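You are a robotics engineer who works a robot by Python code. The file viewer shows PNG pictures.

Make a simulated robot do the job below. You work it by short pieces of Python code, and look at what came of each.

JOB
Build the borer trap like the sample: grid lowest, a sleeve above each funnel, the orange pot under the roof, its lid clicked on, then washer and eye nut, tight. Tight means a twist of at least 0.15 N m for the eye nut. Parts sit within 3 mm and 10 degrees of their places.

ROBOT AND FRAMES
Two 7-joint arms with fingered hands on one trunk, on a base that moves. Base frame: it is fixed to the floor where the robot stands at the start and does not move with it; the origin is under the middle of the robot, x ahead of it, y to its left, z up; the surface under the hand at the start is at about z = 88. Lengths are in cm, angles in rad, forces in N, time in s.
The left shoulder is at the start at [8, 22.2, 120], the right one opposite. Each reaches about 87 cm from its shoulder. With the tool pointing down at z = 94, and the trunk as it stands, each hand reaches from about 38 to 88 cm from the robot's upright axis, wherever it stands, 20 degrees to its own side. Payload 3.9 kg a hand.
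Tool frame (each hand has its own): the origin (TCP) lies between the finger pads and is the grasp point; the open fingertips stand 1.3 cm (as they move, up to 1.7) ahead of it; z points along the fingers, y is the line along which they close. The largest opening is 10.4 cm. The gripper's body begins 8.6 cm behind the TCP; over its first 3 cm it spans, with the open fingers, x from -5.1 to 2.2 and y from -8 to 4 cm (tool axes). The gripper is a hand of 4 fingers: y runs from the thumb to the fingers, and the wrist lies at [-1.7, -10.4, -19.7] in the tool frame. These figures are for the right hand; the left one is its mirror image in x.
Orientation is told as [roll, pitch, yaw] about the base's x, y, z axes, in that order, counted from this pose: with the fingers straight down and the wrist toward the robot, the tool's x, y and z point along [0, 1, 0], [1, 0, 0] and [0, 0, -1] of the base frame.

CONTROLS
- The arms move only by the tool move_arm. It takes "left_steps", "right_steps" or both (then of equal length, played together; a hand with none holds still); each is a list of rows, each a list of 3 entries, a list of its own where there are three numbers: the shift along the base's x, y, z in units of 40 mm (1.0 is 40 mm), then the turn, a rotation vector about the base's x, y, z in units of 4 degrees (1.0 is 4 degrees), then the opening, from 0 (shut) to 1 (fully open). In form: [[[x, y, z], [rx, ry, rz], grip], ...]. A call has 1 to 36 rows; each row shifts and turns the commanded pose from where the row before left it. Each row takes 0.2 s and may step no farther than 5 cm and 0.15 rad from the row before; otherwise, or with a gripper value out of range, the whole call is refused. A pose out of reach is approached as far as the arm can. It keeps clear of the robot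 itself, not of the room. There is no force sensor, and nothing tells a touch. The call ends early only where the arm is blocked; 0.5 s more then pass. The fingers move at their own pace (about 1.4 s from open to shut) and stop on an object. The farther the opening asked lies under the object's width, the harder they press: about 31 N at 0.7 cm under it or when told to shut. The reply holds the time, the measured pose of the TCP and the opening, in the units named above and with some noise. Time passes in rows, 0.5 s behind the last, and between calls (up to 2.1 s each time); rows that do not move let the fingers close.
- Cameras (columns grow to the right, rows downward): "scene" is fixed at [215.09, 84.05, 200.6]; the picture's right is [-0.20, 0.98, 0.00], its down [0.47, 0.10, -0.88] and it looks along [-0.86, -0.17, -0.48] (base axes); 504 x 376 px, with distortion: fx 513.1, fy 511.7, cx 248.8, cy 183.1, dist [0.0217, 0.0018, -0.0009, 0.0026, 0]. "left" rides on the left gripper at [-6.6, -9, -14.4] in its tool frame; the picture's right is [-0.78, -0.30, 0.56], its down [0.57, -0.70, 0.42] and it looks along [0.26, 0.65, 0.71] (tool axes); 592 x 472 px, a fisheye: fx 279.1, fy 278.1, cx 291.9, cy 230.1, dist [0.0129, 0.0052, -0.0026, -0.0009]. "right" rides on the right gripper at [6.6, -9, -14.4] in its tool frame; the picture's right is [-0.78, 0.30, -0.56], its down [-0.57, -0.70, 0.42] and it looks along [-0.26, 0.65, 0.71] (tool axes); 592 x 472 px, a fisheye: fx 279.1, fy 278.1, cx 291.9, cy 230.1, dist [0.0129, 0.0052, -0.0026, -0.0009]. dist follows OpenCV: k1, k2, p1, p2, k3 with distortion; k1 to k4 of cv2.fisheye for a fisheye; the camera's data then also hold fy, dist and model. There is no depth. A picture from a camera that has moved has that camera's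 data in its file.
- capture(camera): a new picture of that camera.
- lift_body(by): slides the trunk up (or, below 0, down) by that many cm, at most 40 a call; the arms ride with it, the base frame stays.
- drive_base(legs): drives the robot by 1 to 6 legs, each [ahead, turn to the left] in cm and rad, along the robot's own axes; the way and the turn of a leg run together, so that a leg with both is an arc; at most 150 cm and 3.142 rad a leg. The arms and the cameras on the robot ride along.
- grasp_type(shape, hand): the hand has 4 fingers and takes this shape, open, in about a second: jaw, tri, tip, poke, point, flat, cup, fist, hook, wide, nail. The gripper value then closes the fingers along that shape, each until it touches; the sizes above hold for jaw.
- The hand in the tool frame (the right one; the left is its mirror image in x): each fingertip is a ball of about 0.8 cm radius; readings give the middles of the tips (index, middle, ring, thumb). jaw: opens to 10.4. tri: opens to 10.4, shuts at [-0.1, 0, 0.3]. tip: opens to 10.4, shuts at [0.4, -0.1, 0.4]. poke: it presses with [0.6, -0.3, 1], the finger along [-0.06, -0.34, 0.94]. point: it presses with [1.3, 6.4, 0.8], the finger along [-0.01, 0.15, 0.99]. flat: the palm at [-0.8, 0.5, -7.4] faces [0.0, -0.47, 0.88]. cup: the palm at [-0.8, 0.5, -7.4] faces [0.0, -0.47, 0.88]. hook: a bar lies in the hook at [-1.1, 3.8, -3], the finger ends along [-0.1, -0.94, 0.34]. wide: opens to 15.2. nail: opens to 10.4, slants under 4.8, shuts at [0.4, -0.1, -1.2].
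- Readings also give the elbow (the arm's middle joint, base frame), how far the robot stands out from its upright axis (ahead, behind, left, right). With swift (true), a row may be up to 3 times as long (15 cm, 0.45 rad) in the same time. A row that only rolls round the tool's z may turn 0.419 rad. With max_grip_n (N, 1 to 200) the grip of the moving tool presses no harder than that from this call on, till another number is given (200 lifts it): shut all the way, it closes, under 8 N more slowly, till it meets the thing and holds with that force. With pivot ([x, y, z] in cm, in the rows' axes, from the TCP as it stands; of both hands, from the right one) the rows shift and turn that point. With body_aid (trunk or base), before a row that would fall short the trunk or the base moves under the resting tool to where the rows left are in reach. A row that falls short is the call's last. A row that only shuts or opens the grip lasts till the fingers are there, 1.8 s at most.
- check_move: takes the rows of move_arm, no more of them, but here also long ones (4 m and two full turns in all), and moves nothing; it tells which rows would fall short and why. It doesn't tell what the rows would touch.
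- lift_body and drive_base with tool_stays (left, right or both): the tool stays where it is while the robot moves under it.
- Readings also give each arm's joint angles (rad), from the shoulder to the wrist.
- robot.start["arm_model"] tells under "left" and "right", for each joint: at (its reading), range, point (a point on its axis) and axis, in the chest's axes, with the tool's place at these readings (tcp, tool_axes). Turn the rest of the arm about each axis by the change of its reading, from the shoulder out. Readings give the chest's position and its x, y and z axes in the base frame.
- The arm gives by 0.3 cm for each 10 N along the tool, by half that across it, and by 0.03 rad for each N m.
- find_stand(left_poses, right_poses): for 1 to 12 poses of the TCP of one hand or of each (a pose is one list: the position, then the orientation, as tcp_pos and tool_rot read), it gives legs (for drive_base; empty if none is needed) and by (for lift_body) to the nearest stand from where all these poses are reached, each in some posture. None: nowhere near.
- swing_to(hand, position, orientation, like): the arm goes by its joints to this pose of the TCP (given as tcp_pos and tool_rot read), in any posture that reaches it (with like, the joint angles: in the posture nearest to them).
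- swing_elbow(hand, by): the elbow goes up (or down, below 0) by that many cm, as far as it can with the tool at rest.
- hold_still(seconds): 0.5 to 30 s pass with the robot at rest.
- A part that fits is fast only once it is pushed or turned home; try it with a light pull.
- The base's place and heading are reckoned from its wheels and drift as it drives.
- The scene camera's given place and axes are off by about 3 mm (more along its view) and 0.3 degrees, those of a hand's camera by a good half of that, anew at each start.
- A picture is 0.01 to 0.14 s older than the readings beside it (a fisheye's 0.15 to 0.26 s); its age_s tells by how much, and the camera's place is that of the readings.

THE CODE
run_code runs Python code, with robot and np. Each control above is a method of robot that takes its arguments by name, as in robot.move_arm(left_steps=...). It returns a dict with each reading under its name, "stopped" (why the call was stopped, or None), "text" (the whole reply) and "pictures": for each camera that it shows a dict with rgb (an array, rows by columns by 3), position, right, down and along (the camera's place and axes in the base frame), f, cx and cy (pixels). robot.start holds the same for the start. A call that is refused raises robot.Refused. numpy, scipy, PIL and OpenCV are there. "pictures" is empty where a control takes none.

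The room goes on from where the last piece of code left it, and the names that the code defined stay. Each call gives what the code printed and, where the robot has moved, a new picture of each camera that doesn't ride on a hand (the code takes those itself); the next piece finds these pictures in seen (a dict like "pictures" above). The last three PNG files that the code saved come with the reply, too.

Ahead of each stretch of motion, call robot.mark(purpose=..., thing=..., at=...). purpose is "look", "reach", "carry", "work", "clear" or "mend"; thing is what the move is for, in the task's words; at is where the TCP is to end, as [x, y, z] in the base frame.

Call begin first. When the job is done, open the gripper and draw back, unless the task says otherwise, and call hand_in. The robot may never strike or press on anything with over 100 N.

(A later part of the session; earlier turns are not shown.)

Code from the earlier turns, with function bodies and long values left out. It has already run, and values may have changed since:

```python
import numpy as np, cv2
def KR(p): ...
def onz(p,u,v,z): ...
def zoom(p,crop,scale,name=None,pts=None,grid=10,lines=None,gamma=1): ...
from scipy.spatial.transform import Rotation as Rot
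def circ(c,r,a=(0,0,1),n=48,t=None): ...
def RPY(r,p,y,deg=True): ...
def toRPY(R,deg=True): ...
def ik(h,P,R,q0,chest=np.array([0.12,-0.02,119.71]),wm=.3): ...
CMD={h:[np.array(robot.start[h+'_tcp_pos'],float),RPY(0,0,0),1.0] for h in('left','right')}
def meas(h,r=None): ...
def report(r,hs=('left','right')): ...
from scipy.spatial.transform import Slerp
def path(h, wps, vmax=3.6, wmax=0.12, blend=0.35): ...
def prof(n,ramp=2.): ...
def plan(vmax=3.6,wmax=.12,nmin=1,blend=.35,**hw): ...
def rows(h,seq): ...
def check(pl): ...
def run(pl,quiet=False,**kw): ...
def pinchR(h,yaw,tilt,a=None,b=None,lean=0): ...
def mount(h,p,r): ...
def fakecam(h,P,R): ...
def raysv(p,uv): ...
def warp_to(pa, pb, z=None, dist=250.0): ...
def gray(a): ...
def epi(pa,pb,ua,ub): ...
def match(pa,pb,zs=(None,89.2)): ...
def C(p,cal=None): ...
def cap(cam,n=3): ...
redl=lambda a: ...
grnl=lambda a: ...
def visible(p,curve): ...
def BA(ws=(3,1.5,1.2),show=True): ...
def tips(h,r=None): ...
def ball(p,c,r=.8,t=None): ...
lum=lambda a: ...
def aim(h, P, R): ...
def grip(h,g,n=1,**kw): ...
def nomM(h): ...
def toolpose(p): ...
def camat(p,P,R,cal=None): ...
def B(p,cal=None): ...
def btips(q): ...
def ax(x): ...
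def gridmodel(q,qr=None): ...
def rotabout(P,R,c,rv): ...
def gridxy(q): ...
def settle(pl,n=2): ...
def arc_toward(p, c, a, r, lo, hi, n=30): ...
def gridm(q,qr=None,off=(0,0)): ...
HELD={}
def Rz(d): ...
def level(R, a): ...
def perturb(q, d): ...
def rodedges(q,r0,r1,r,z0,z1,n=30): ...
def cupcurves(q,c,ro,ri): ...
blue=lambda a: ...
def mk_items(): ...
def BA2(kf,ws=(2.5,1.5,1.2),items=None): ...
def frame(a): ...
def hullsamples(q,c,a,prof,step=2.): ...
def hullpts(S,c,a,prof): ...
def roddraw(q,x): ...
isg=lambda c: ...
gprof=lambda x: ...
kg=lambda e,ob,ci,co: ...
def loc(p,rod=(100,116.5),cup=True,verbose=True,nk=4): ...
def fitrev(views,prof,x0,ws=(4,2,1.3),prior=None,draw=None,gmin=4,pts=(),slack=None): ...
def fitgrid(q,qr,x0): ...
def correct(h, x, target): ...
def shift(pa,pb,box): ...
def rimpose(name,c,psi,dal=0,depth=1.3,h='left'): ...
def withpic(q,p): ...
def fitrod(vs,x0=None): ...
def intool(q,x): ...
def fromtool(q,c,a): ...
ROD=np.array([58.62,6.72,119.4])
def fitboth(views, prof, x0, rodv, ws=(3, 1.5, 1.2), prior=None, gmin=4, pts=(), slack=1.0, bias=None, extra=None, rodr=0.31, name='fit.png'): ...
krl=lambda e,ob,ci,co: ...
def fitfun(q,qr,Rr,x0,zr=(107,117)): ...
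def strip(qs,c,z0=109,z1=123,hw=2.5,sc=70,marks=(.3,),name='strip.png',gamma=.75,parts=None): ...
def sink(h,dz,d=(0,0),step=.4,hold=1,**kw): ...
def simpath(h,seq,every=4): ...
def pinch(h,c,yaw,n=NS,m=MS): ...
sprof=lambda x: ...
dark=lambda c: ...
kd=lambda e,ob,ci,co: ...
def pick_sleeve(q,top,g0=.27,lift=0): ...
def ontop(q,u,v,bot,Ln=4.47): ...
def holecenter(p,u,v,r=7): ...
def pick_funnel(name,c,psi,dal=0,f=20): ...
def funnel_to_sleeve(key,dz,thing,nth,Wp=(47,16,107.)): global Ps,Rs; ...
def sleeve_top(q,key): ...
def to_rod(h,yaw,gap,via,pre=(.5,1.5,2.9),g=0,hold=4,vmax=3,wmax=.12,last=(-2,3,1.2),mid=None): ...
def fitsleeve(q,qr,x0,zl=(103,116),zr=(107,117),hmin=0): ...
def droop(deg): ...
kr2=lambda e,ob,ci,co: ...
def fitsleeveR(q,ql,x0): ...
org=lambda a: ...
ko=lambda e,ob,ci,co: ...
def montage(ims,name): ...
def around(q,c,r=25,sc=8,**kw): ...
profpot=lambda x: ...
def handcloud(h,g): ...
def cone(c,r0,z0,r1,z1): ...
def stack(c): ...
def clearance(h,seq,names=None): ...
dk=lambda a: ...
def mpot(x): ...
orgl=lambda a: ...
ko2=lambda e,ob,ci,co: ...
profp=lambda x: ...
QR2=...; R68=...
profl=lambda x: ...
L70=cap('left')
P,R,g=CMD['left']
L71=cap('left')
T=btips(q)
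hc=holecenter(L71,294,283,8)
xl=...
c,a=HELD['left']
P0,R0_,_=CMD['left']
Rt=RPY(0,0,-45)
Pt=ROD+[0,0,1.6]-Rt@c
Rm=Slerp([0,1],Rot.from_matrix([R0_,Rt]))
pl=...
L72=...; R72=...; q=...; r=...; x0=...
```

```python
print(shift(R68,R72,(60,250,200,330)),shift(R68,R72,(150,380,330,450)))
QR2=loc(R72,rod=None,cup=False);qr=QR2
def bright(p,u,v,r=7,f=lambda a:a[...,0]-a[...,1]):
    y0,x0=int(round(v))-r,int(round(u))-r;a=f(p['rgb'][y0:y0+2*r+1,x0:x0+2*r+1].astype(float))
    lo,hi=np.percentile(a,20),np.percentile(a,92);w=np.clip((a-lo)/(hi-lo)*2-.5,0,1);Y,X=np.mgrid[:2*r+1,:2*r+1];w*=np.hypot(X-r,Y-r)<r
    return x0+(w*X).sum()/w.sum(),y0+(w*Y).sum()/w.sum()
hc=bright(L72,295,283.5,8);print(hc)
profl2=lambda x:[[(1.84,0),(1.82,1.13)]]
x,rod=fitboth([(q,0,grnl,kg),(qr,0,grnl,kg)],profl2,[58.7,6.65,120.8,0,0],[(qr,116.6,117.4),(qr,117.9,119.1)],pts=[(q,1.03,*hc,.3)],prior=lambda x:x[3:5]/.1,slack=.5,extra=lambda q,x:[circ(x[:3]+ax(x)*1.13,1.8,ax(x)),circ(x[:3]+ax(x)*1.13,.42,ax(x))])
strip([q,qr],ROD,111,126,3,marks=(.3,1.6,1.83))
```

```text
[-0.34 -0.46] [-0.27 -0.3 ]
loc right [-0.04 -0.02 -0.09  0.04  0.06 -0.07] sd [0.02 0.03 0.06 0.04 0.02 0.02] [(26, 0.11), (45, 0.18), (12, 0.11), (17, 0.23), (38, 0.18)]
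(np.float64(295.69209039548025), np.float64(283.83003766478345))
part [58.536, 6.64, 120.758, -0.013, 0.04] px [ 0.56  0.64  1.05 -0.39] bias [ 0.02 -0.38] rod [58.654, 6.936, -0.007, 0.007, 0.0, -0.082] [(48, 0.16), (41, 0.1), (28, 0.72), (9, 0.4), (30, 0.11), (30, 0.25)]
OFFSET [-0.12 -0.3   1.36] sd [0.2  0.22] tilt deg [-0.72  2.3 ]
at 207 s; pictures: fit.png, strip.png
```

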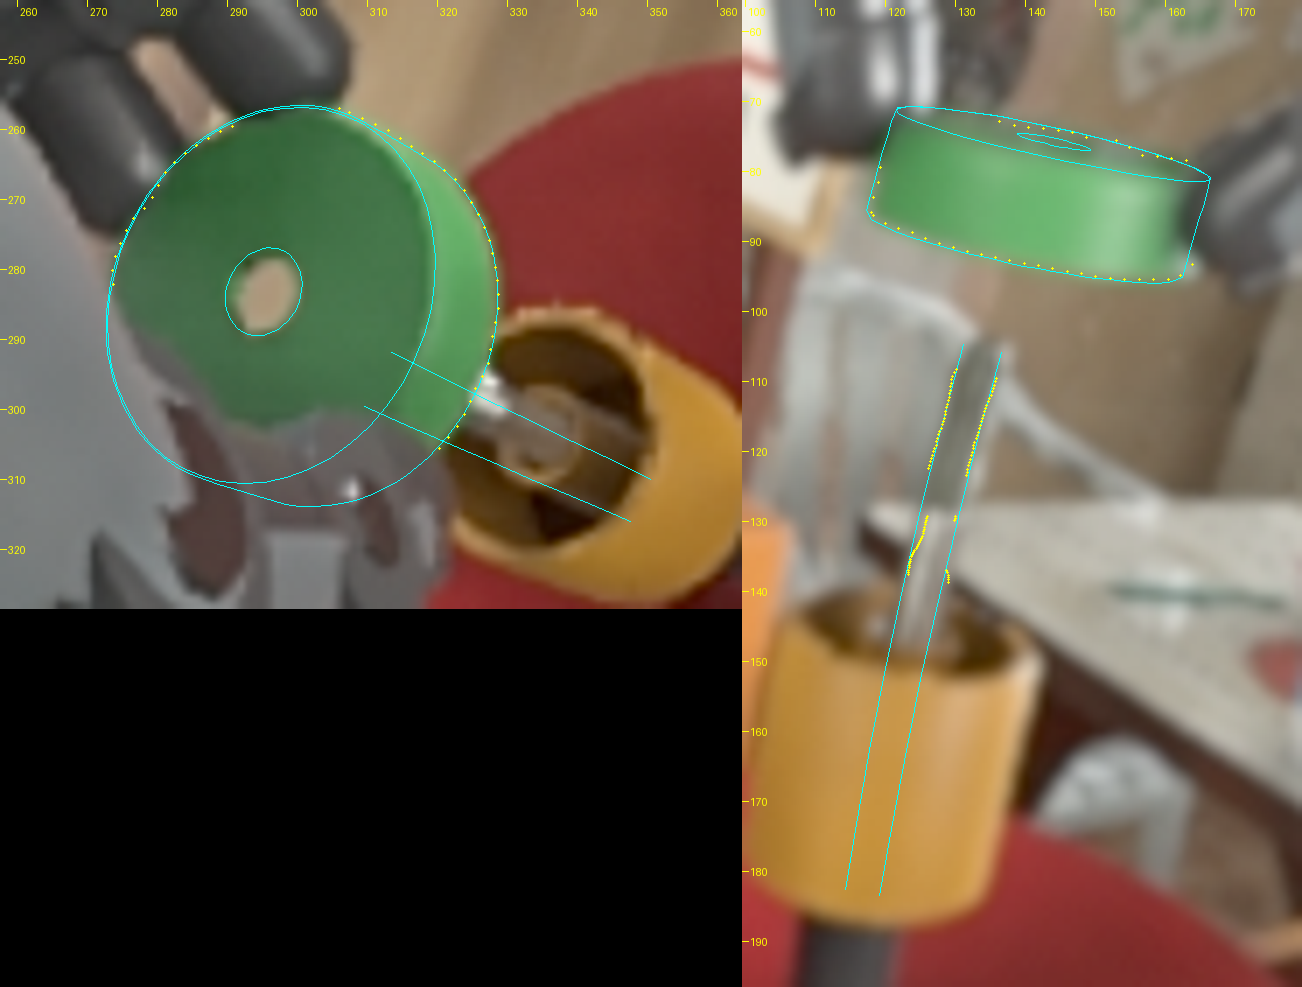

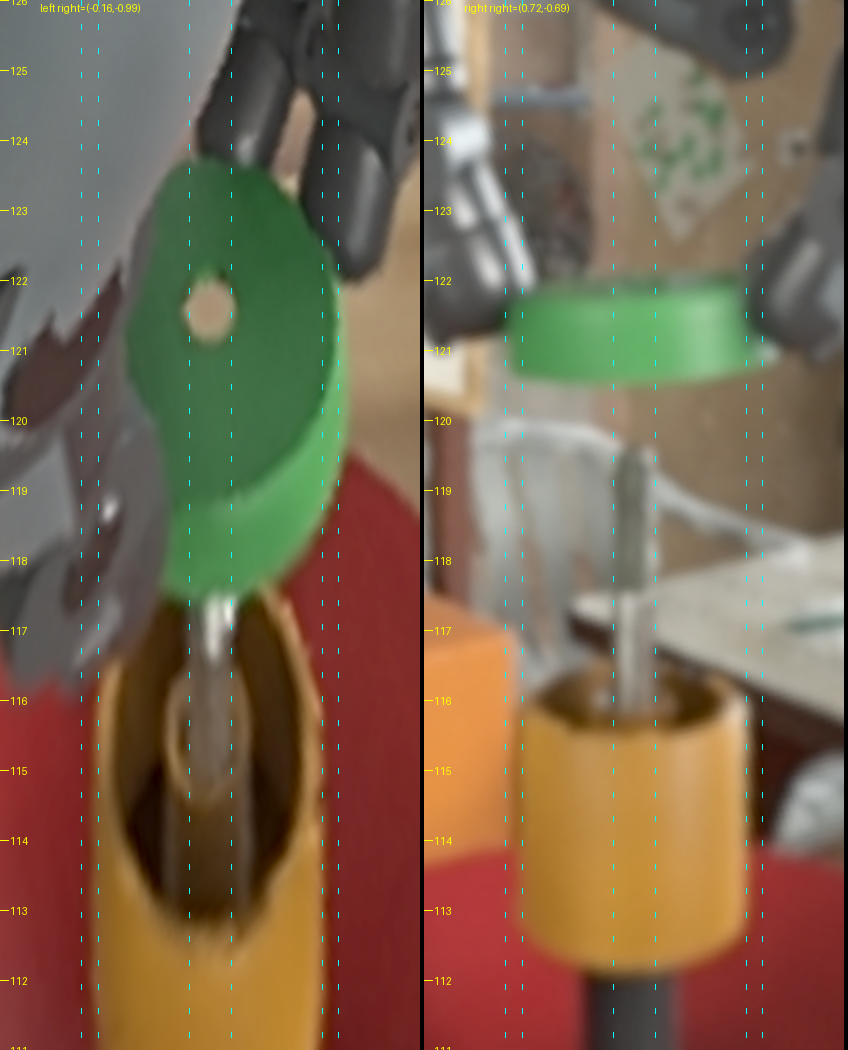

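```python
xc=np.array([58.72,6.67,120.75,-.013,.04])
Pc,Rc=correct('left',xc,[58.63,6.70,119.15]);P0,R0_,_=CMD['left'];print(Pc-P0)
sl=Slerp([0,1],Rot.from_matrix([R0_,Rc]))
r=run({'left':[(np.r_[P0[:2]+(Pc[:2]-P0[:2])*min(1,s*1.6),P0[2]+(Pc[2]-P0[2])*s],sl(min(1,1.6*s)).as_matrix(),0) for s in(.3,.65,1,1,1,1)]})
R73=cap('right');L73=cap('left');q=loc(L73,rod=None,cup=False);qr=withpic(QR2,R73);print(shift(R72,R73,(60,250,200,330)))
hc=bright(L73,295,283.5,8);print(hc)
x=fitrev([(q,0,grnl,kg),(qr,0,grnl,kg)],profl2,[58.63,6.7,119.2,0,0],prior=lambda x:x[3:5]/.1,slack=[1.5,.5],draw=lambda q,x:[circ(x[:3]+ax(x)*1.13,1.8,ax(x)),circ(x[:3]+ax(x)*1.13,.42,ax(x))])
strip([q,qr],ROD,111,126,3,marks=(.3,1.6,1.83))
```

```text
[-0.07 -0.02 -1.59]
left t 208.6 pos [ 58.32   6.83 120.52] rpy [  1.09   2.29 -44.98] w 3.18 err [-0.01 -0.07 -0.25] [0.1  0.11 0.  ] q [ 1.34  0.96 -0.69  1.83  1.49 -1.49  0.33]
loc left [ 0.08  0.07 -0.01 -0.02  0.01  0.07] sd [0.01 0.01 0.02 0.01 0.01 0.01] [(59, 0.1), (45, 0.27), (138, 0.08), (78, 0.33), (81, 0.17), (21, 0.38)]
[-0.04  0.01]
(np.float64(295.8509874958231), np.float64(283.88134222050263))
fit [58.652, 6.7, 119.126, -0.009, 0.023] px [ 2.39  1.34  0.2  -0.28] sd [0.063, 0.073, 0.039, 0.007, 0.006] [(52, 0.21), (44, 0.2)]
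at 209 s; pictures: scene, fit.png, strip.png
```

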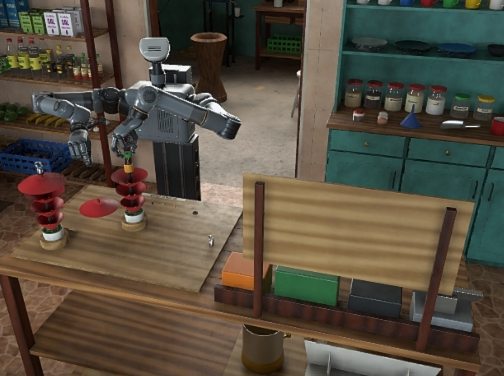

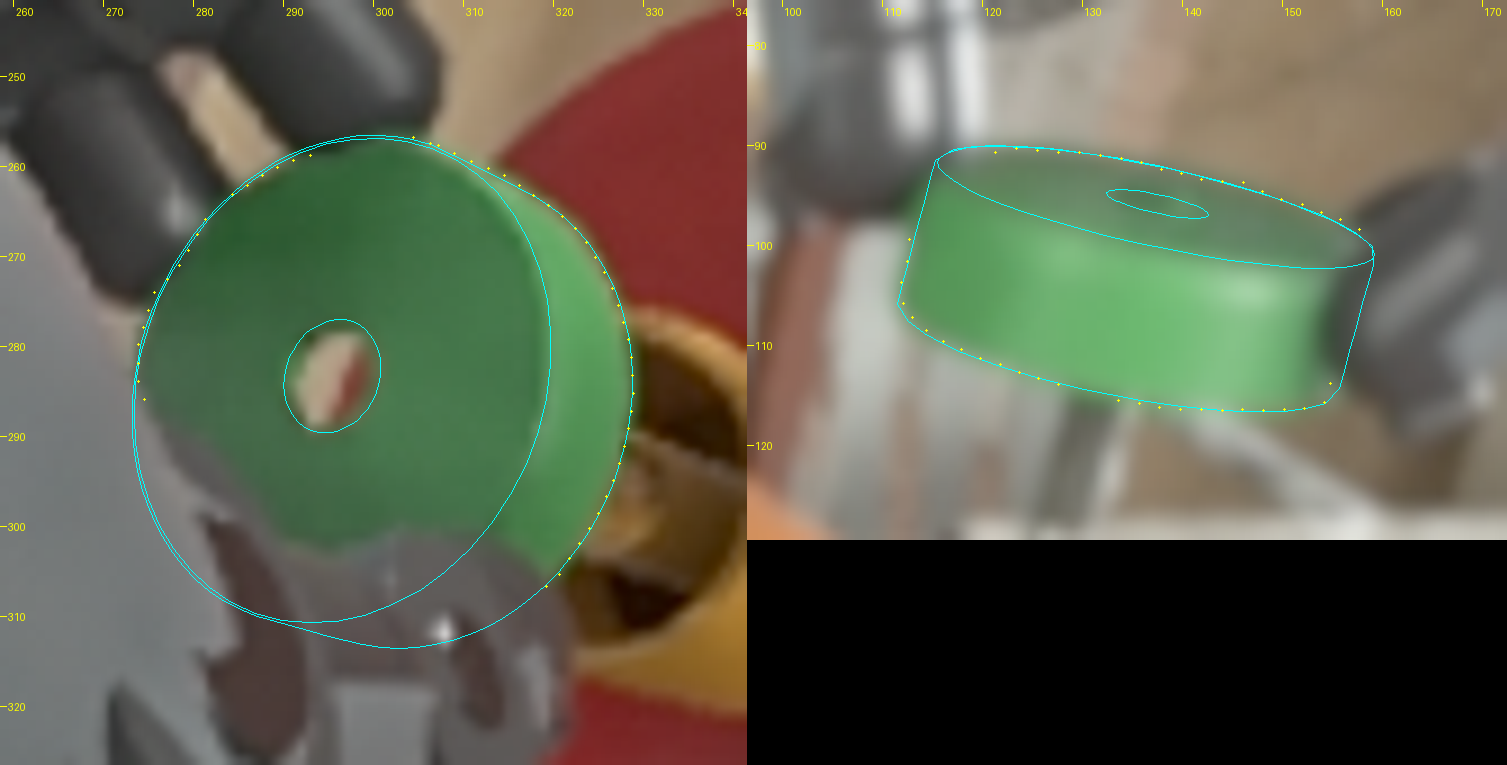

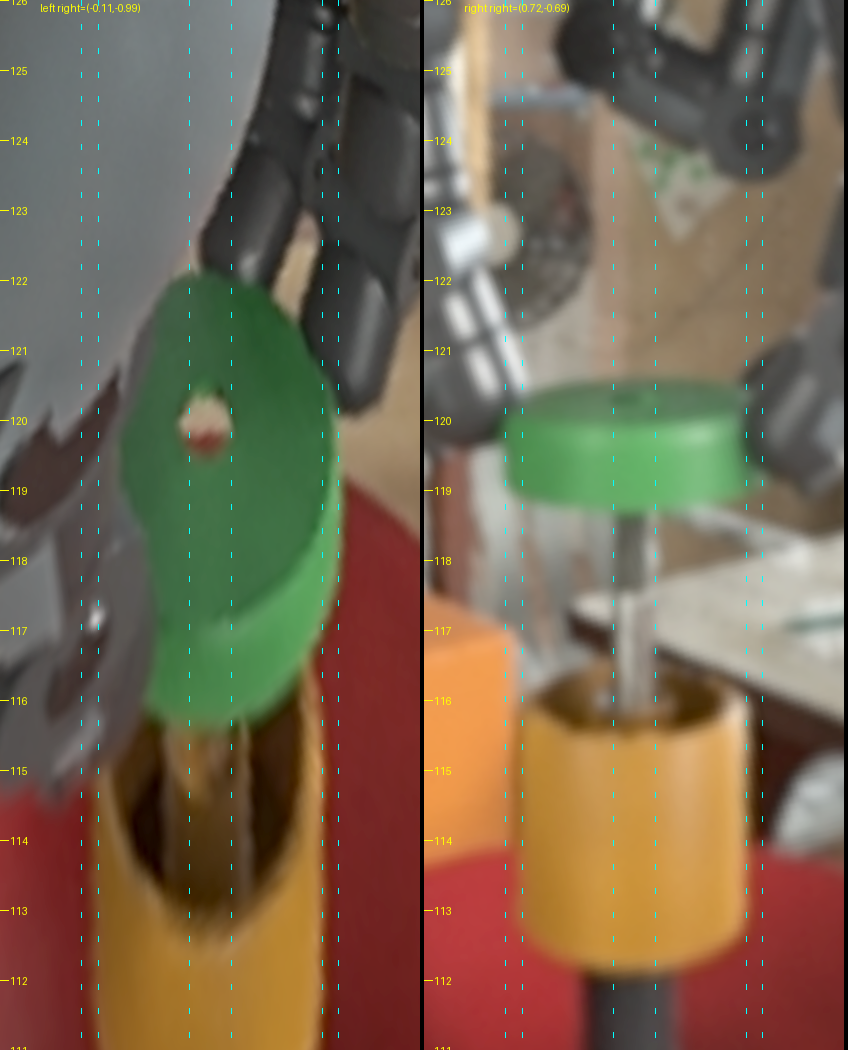

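```python
r=sink('left',1.5,(-.02,-.07),step=.3,hold=2)
R74=cap('right');L74=cap('left');q=loc(L74,rod=None,cup=False);qr=withpic(QR2,R74);print(r['left_fingertips'])
x=fitrev([(q,0,grnl,kg),(qr,0,grnl,kg)],profl2,[58.63,6.7,117.65,0,0],prior=lambda x:x[3:5]/.1,slack=[1.5,.5],draw=lambda q,x:[circ(x[:3]+ax(x)*1.13,1.8,ax(x)),circ(x[:3]+ax(x)*1.13,.42,ax(x))])
strip([q,qr],ROD,111,126,3,marks=(.3,1.6,1.83))
```

```text
left t 210.1 pos [ 58.31   6.79 119.03] rpy [  1.09   2.29 -44.98] w 3.18 err [ 0.   -0.04 -0.24] [0.1  0.11 0.  ] q [ 1.31  0.96 -0.7   1.85  1.47 -1.47  0.34]
loc left [ 0.01  0.04  0.01 -0.09  0.06  0.06] sd [0.01 0.02 0.02 0.01 0.01 0.01] [(60, 0.09), (47, 0.24), (132, 0.11), (70, 0.33), (63, 0.13), (22, 0.26)]
[[-0.88, 2.39, 0.34], [1.08, 2.4, 0.27], [2.99, -0.29, -6.36], [0.01, -2.13, 0.3]]
fit [58.629, 6.662, 117.688, -0.028, 0.035] px [ 2.85  0.75  0.17 -0.34] sd [0.063, 0.072, 0.041, 0.007, 0.007] [(51, 0.25), (45, 0.18)]
at 210 s; pictures: scene, fit.png, strip.png
```

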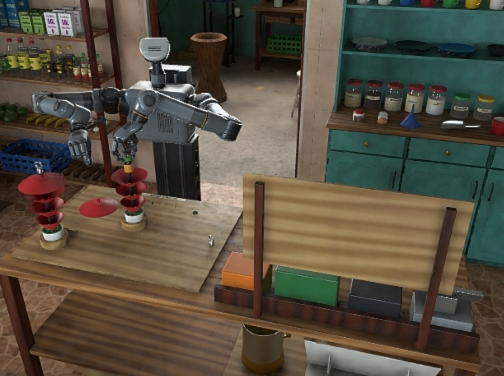

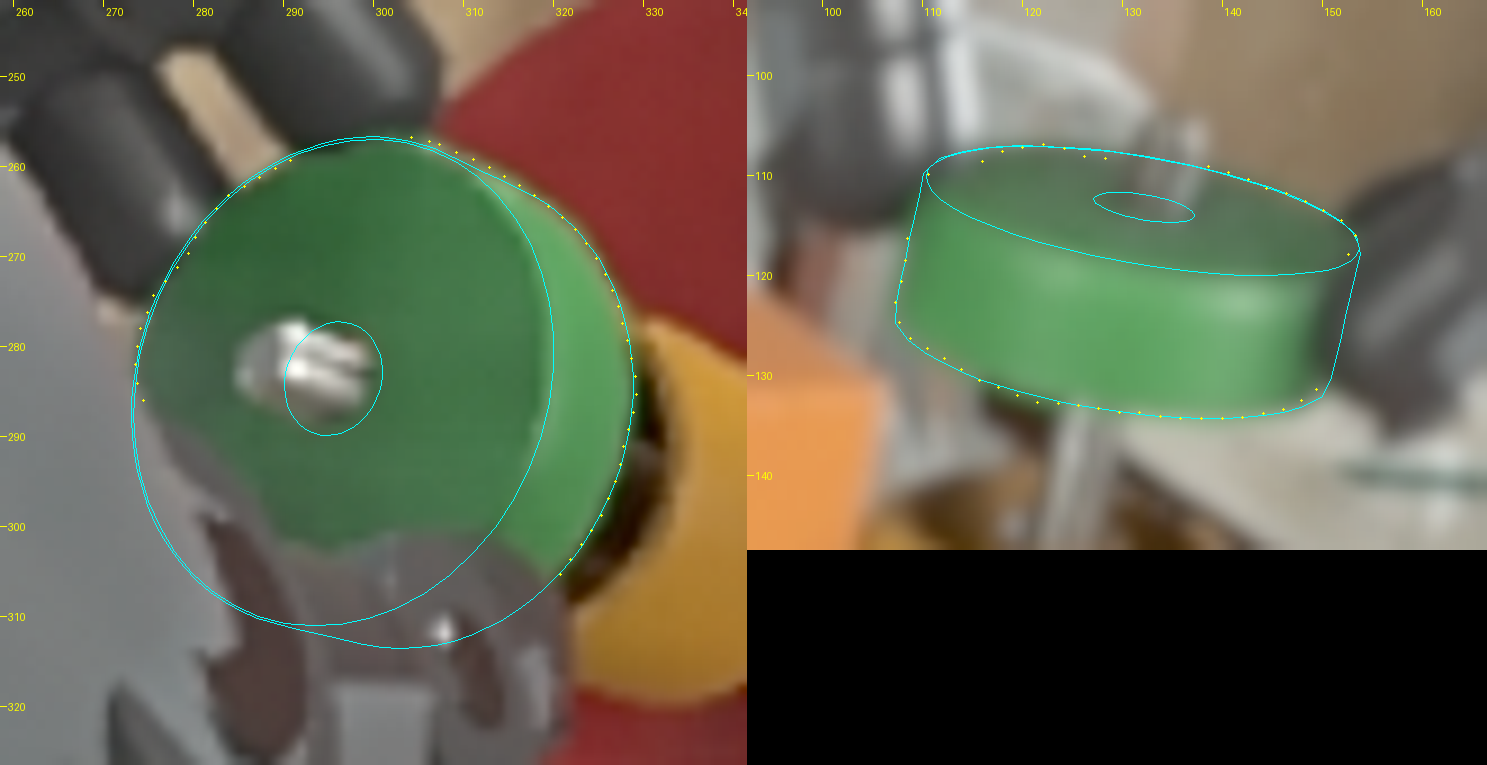

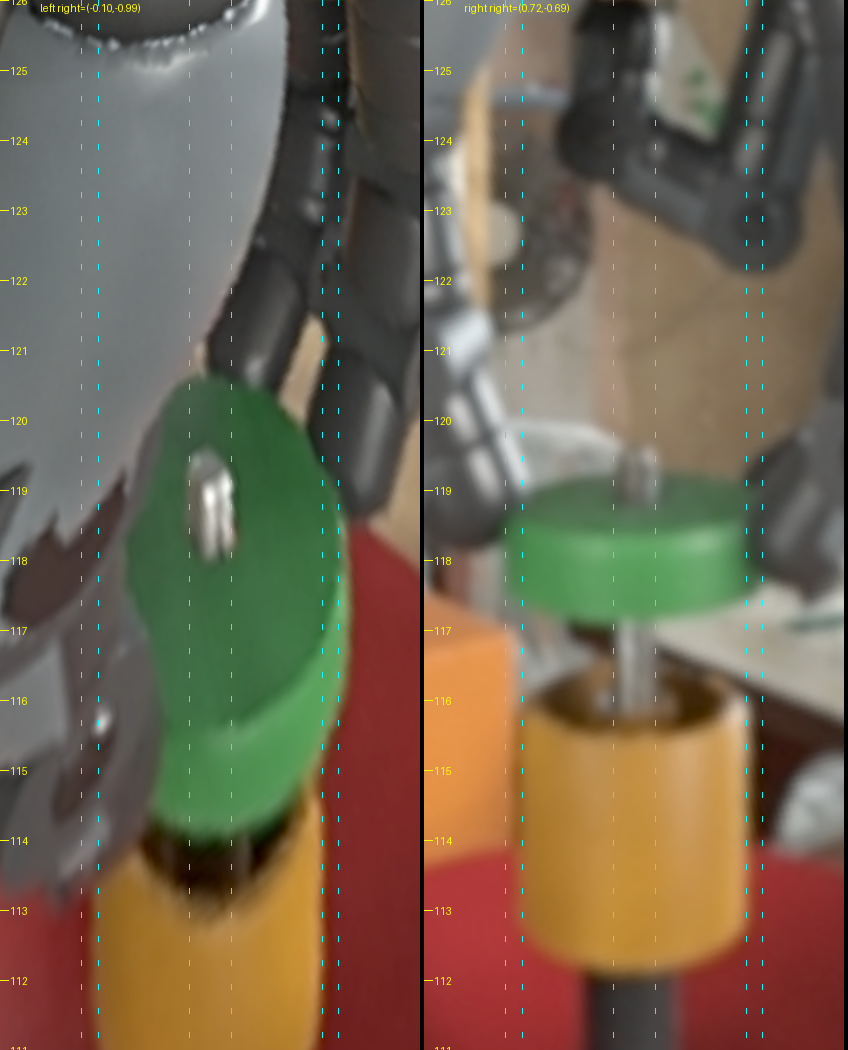

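```python
xc=np.array([58.63,6.66,117.68,-.02,.028])
Pc,Rc=correct('left',xc,[58.62,6.70,115.55]);P0,R0_,_=CMD['left'];print(Pc-P0)
sl=Slerp([0,1],Rot.from_matrix([R0_,Rc]))
r=run({'left':[(np.r_[P0[:2]+(Pc[:2]-P0[:2])*min(1,s*2),P0[2]+(Pc[2]-P0[2])*s],sl(min(1,2*s)).as_matrix(),0) for s in(.22,.45,.65,.8,.92,1,1,1)]})
R75=cap('right');L75=cap('left');q=loc(L75,rod=None,cup=False);qr=withpic(QR2,R75);print(r['left_fingertips'])
x=fitrev([(q,0,grnl,kg),(qr,0,grnl,kg)],profl2,[58.63,6.7,115.6,0,0],prior=lambda x:x[3:5]/.1,slack=[1.5,.5],draw=lambda q,x:[circ(x[:3]+ax(x)*1.13,1.8,ax(x)),circ(x[:3]+ax(x)*1.13,.42,ax(x))])
strip([q,qr],ROD,110,122,3,marks=(.3,1.6,1.83))
```

```text
[ 0.02  0.   -2.12]
left t 211.8 pos [ 58.28   6.8  116.94] rpy [  1.49   4.18 -45.03] w 3.18 err [-0.04 -0.03 -0.21] [ 0.12  0.02 -0.08] q [ 1.29  0.96 -0.73  1.86  1.45 -1.47  0.34]
loc left [ 0.01  0.03 -0.01 -0.07  0.02  0.05] sd [0.01 0.01 0.02 0.02 0.01 0.01] [(59, 0.08), (50, 0.45), (137, 0.1), (58, 0.32), (70, 0.16), (23, 0.37)]
[[-0.88, 2.39, 0.34], [1.08, 2.4, 0.27], [2.99, -0.29, -6.36], [0.01, -2.13, 0.3]]
fit [58.558, 6.808, 115.505, 0.02, 0.004] px [ 2.64  0.2   0.12 -0.33] sd [0.064, 0.07, 0.047, 0.008, 0.007] [(44, 0.15), (47, 0.14)]
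at 212 s; pictures: scene, fit.png, strip.png
```

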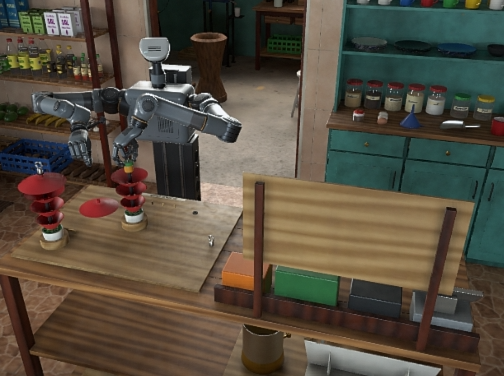

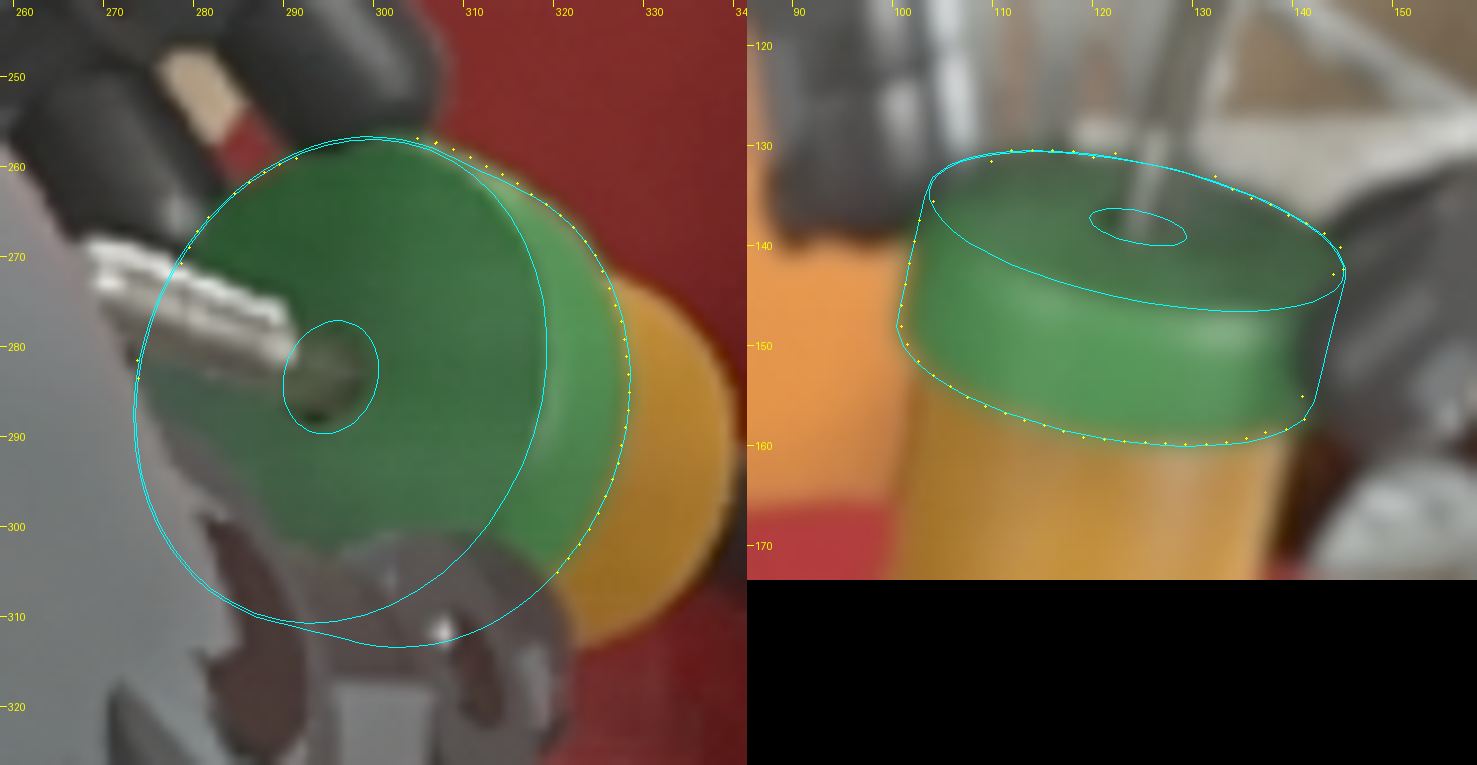

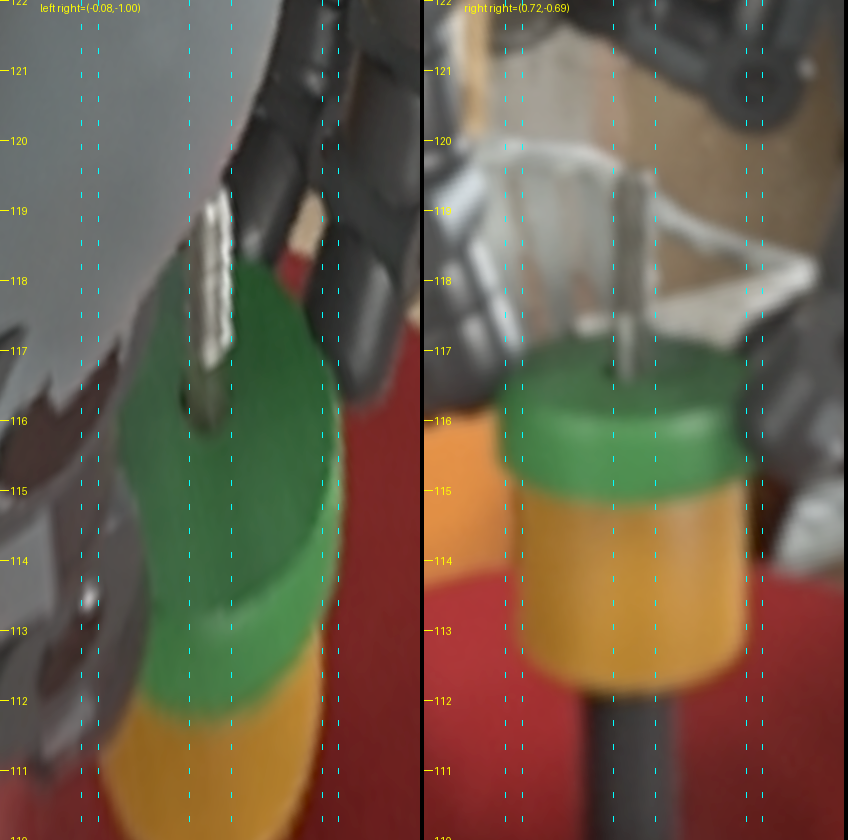

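```python
robot.mark(purpose='work',thing='lid',at=[58.35,6.75,116.3])
P,R,g=CMD['left'];P=P+[.05,-.05,0]
r=run({'left':[(P-[0,0,z],R,0) for z in(.1,.2,.3,.45,.65,.85,1.05,1.05,1.05)]},max_grip_n=22)
R76=cap('right');L76=cap('left');q=loc(L76,rod=None,cup=False);qr=withpic(QR2,R76);print(r['left_fingertips'])
x=fitrev([(q,0,grnl,kg),(qr,0,grnl,kg)],profl2,[58.6,6.75,115.1,0,0],prior=lambda x:x[3:5]/.1,slack=[1.5,.5],draw=lambda q,x:[circ(x[:3]+ax(x)*1.13,1.8,ax(x)),circ(x[:3]+ax(x)*1.13,.42,ax(x))])
strip([q,qr],ROD,110,122,3,marks=(.3,1.6,1.83))
```

```text
left t 214.1 pos [ 58.12   6.64 117.2 ] rpy [  1.66   3.27 -45.03] w 1.02 err [-0.25 -0.14  1.1 ] [-0.41 -0.75 -0.09] q [ 1.29  0.96 -0.73  1.87  1.44 -1.46  0.34]
loc left [ 0.05  0.05 -0.01  0.04 -0.09  0.07] sd [0.01 0.01 0.02 0.01 0.01 0.01] [(58, 0.1), (50, 0.33), (143, 0.09), (84, 0.3), (78, 0.11), (25, 0.18)]
[[-0.79, 1.03, 0.36], [1.15, 1.25, 0.27], [2.99, -0.29, -6.36], [0.1, -0.09, -0.13]]
fit [59.059, 6.486, 115.148, 0.038, -0.013] px [ 1.72  1.21  0.25 -0.14] sd [0.093, 0.085, 0.07, 0.024, 0.021] [(36, 0.1), (20, 0.16)]
at 214 s; pictures: scene, fit.png, strip.png
```

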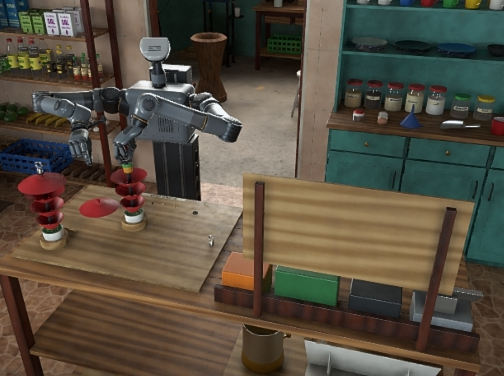

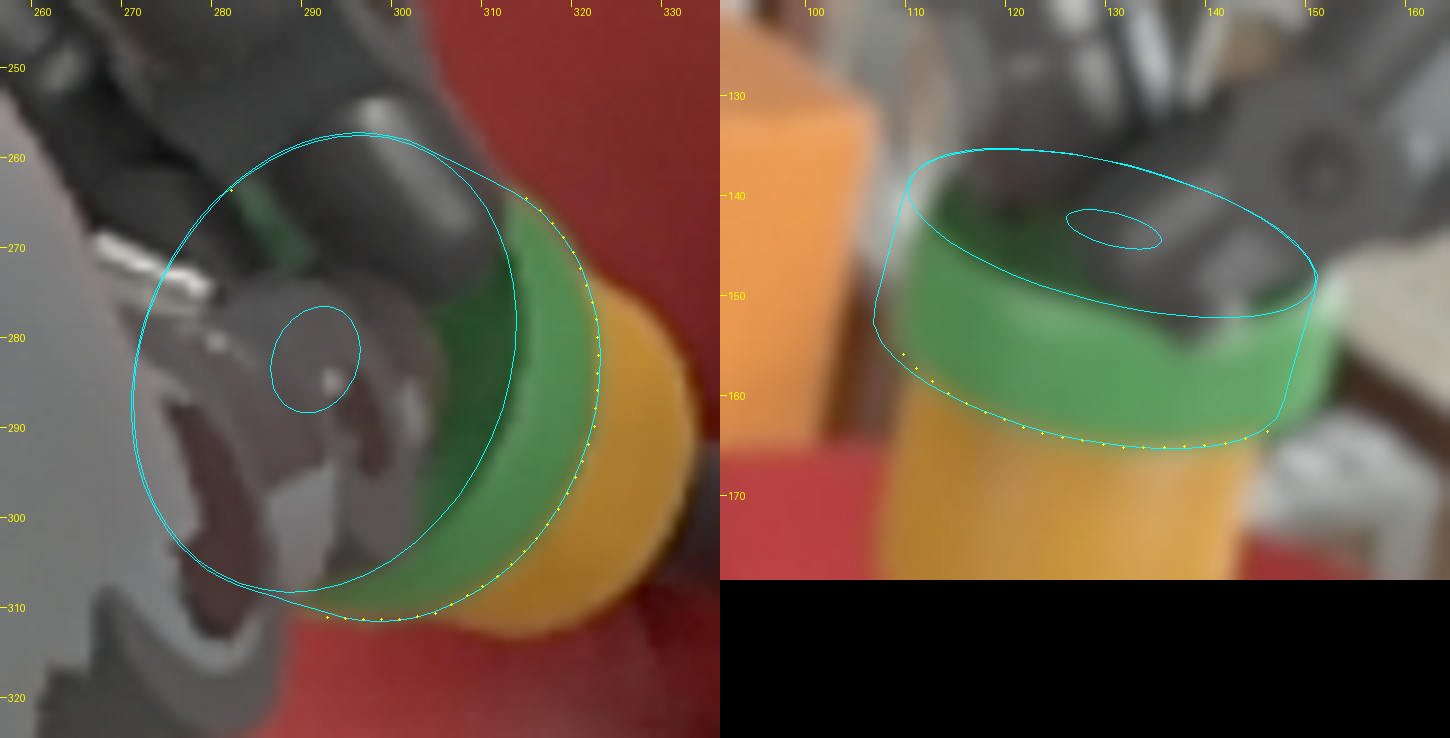

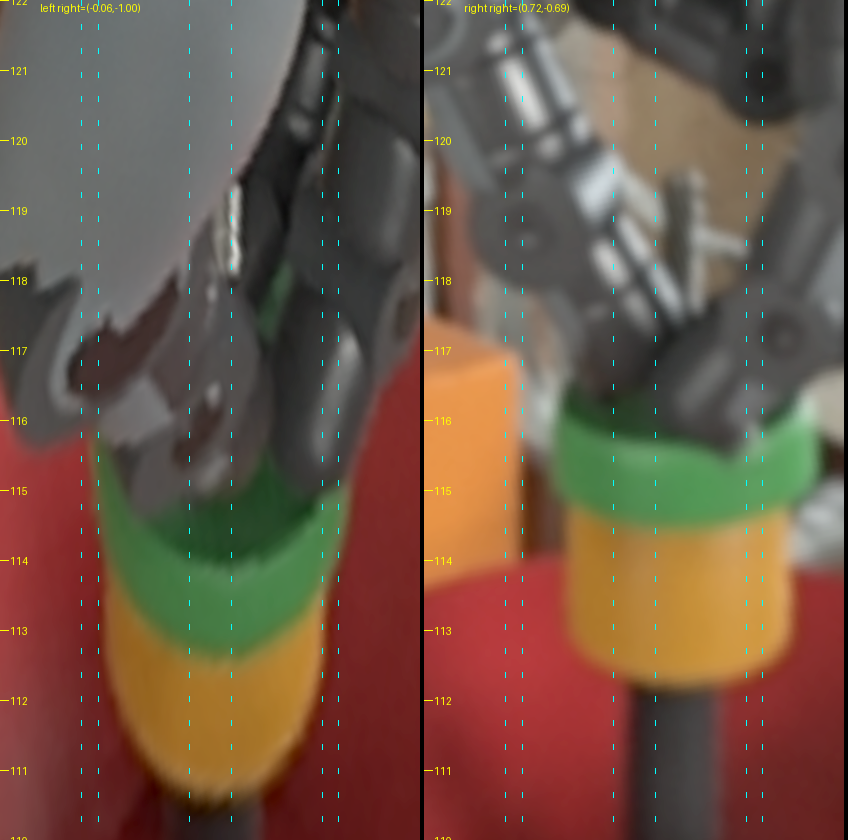

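```python
P,R,g=CMD['left']
r=run({'left':[(P+[0,0,z],R,0) for z in(.5,1.0,1.35)]+[(P+[0,0,1.55],R,g) for g in(.08,.14,.2,.27,.35,.43,.47,.47)]},max_grip_n=8)
R77=cap('right');L77=cap('left');q=loc(L77,rod=None,cup=False);qr=withpic(QR2,R77);print(r['left_fingertips'])
x=fitrev([(q,0,grnl,kg),(qr,0,grnl,kg)],profl2,[58.6,6.75,115.0,0,0],prior=lambda x:x[3:5]/.1,slack=[1.5,.5],draw=lambda q,x:[circ(x[:3]+ax(x)*1.13,1.8,ax(x)),circ(x[:3]+ax(x)*1.13,.42,ax(x))])
strip([q,qr],ROD,110,122,3,marks=(.3,1.6,1.83))
montage([zoom(withpic(QR2,R72),(30,90,220,400),3,gamma=.8),zoom(qr,(30,90,220,400),3,gamma=.8)],'a.png')
```

```text
left t 218.5 pos [ 58.28   6.68 117.66] rpy [  1.6    3.55 -44.92] w 5.11 err [-0.09 -0.1   0.01] [-0.25 -0.51  0.03] q [ 1.3   0.95 -0.72  1.86  1.45 -1.47  0.34]
loc left [ 0.02 -0.02  0.02 -0.01  0.03 -0.01] sd [0.01 0.01 0.02 0.01 0.01 0.01] [(59, 0.07), (50, 0.32), (150, 0.1), (75, 0.32), (65, 0.21), (22, 0.34)]
[[-0.99, 3.39, 0.44], [1.07, 3.32, 0.39], [2.96, -0.7, -5.39], [-0.04, -3.36, 0.31]]
fit [96.792, 36.915, 97.751, 0.0, -0.0] px [-0.  0.  0. -0.] sd [0.0, 0.0, 0.0, 0.1, 0.1] []
at 219 s; pictures: scene, fit.png, strip.png, a.png
```

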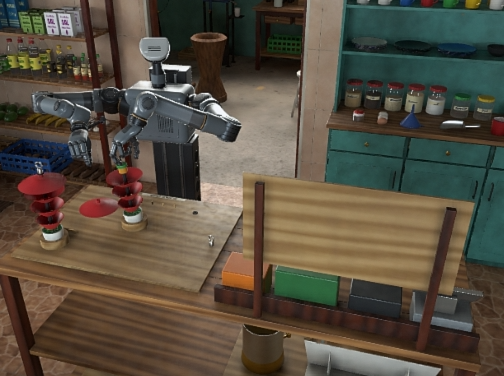

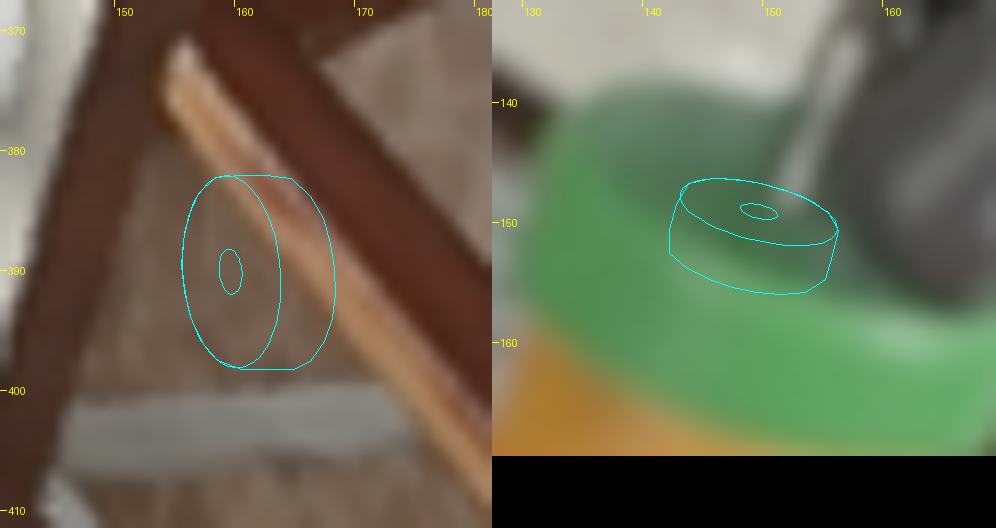

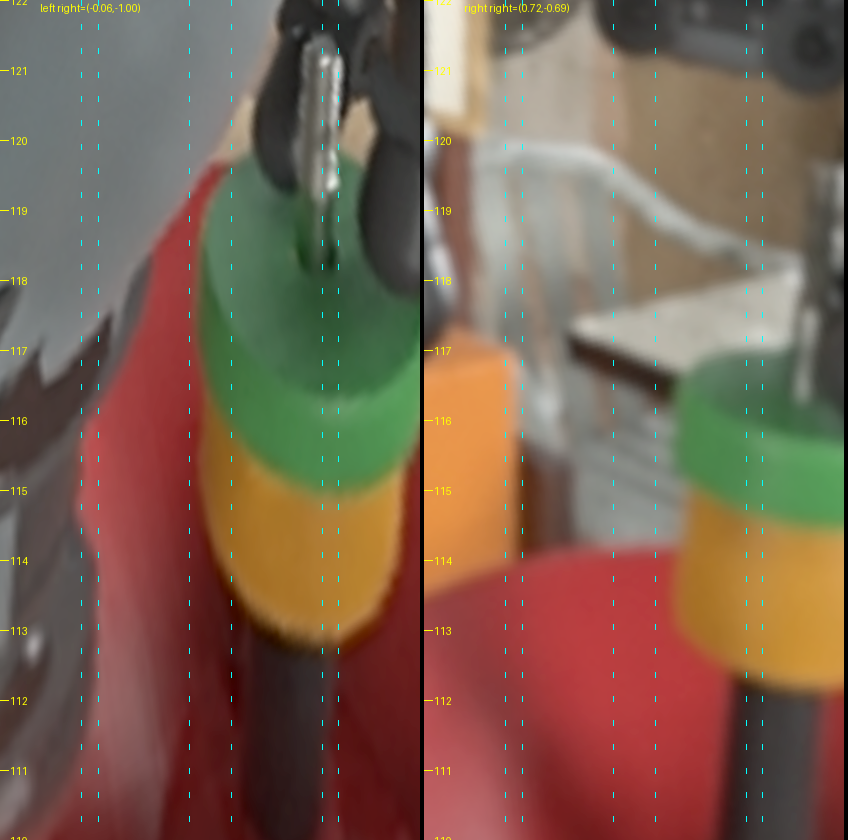

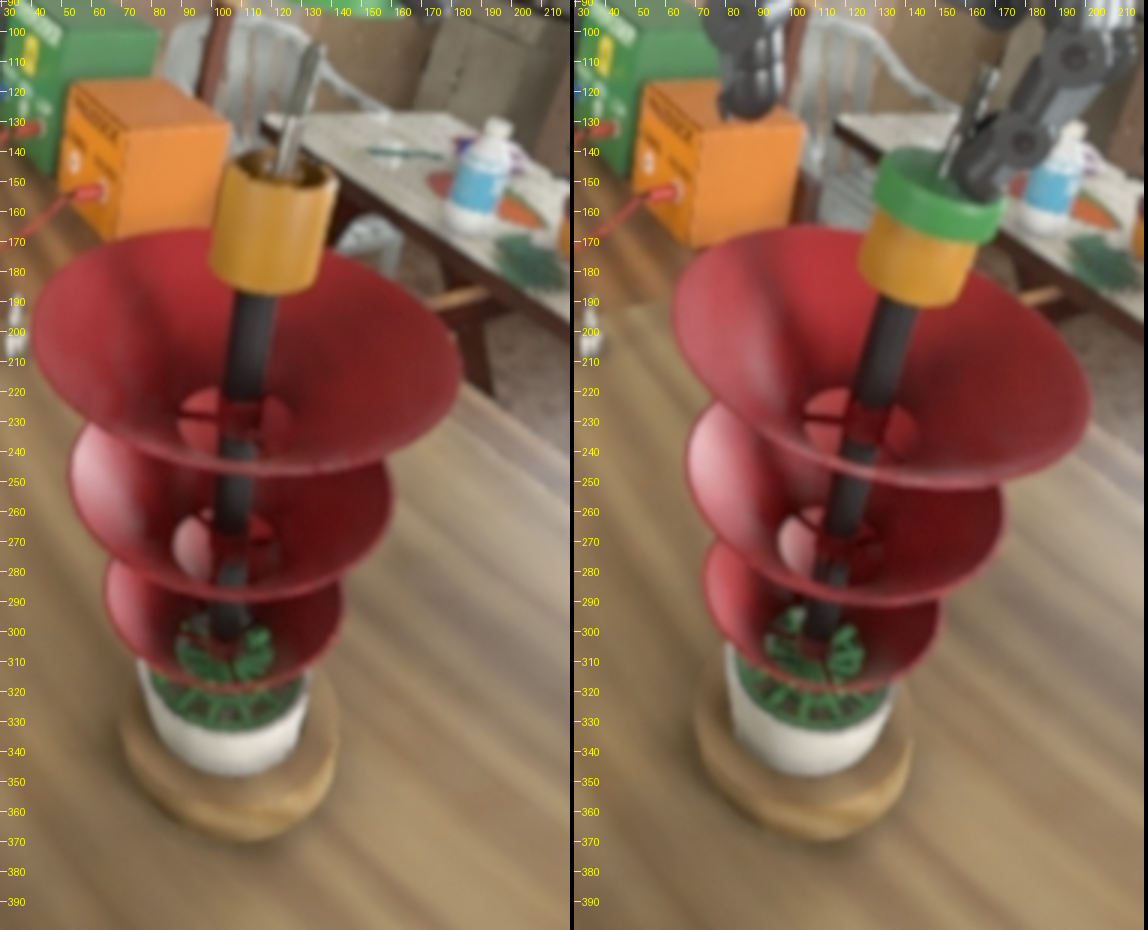

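```python
T=btips(B(L77));print(T)
zoom(q,(230,200,350,320),9,'a.png',gamma=.6,lines=[ball(q,t) for t in T[[0,1]]])
zoom(qr,(110,70,230,200),9,'b.png',gamma=.6,lines=[ball(qr,t) for t in T[[0,1]]])
S77=cap('scene');zoom(S77,(95,130,175,240),9,'c.png',gamma=.8)
```

```text
[[ 59.89   3.63 117.03]
 [ 61.3    5.13 117.14]
 [ 59.94   8.94 123.21]
 [ 55.8    9.05 117.6 ]]
at 219 s; pictures: a.png, b.png, c.png
```

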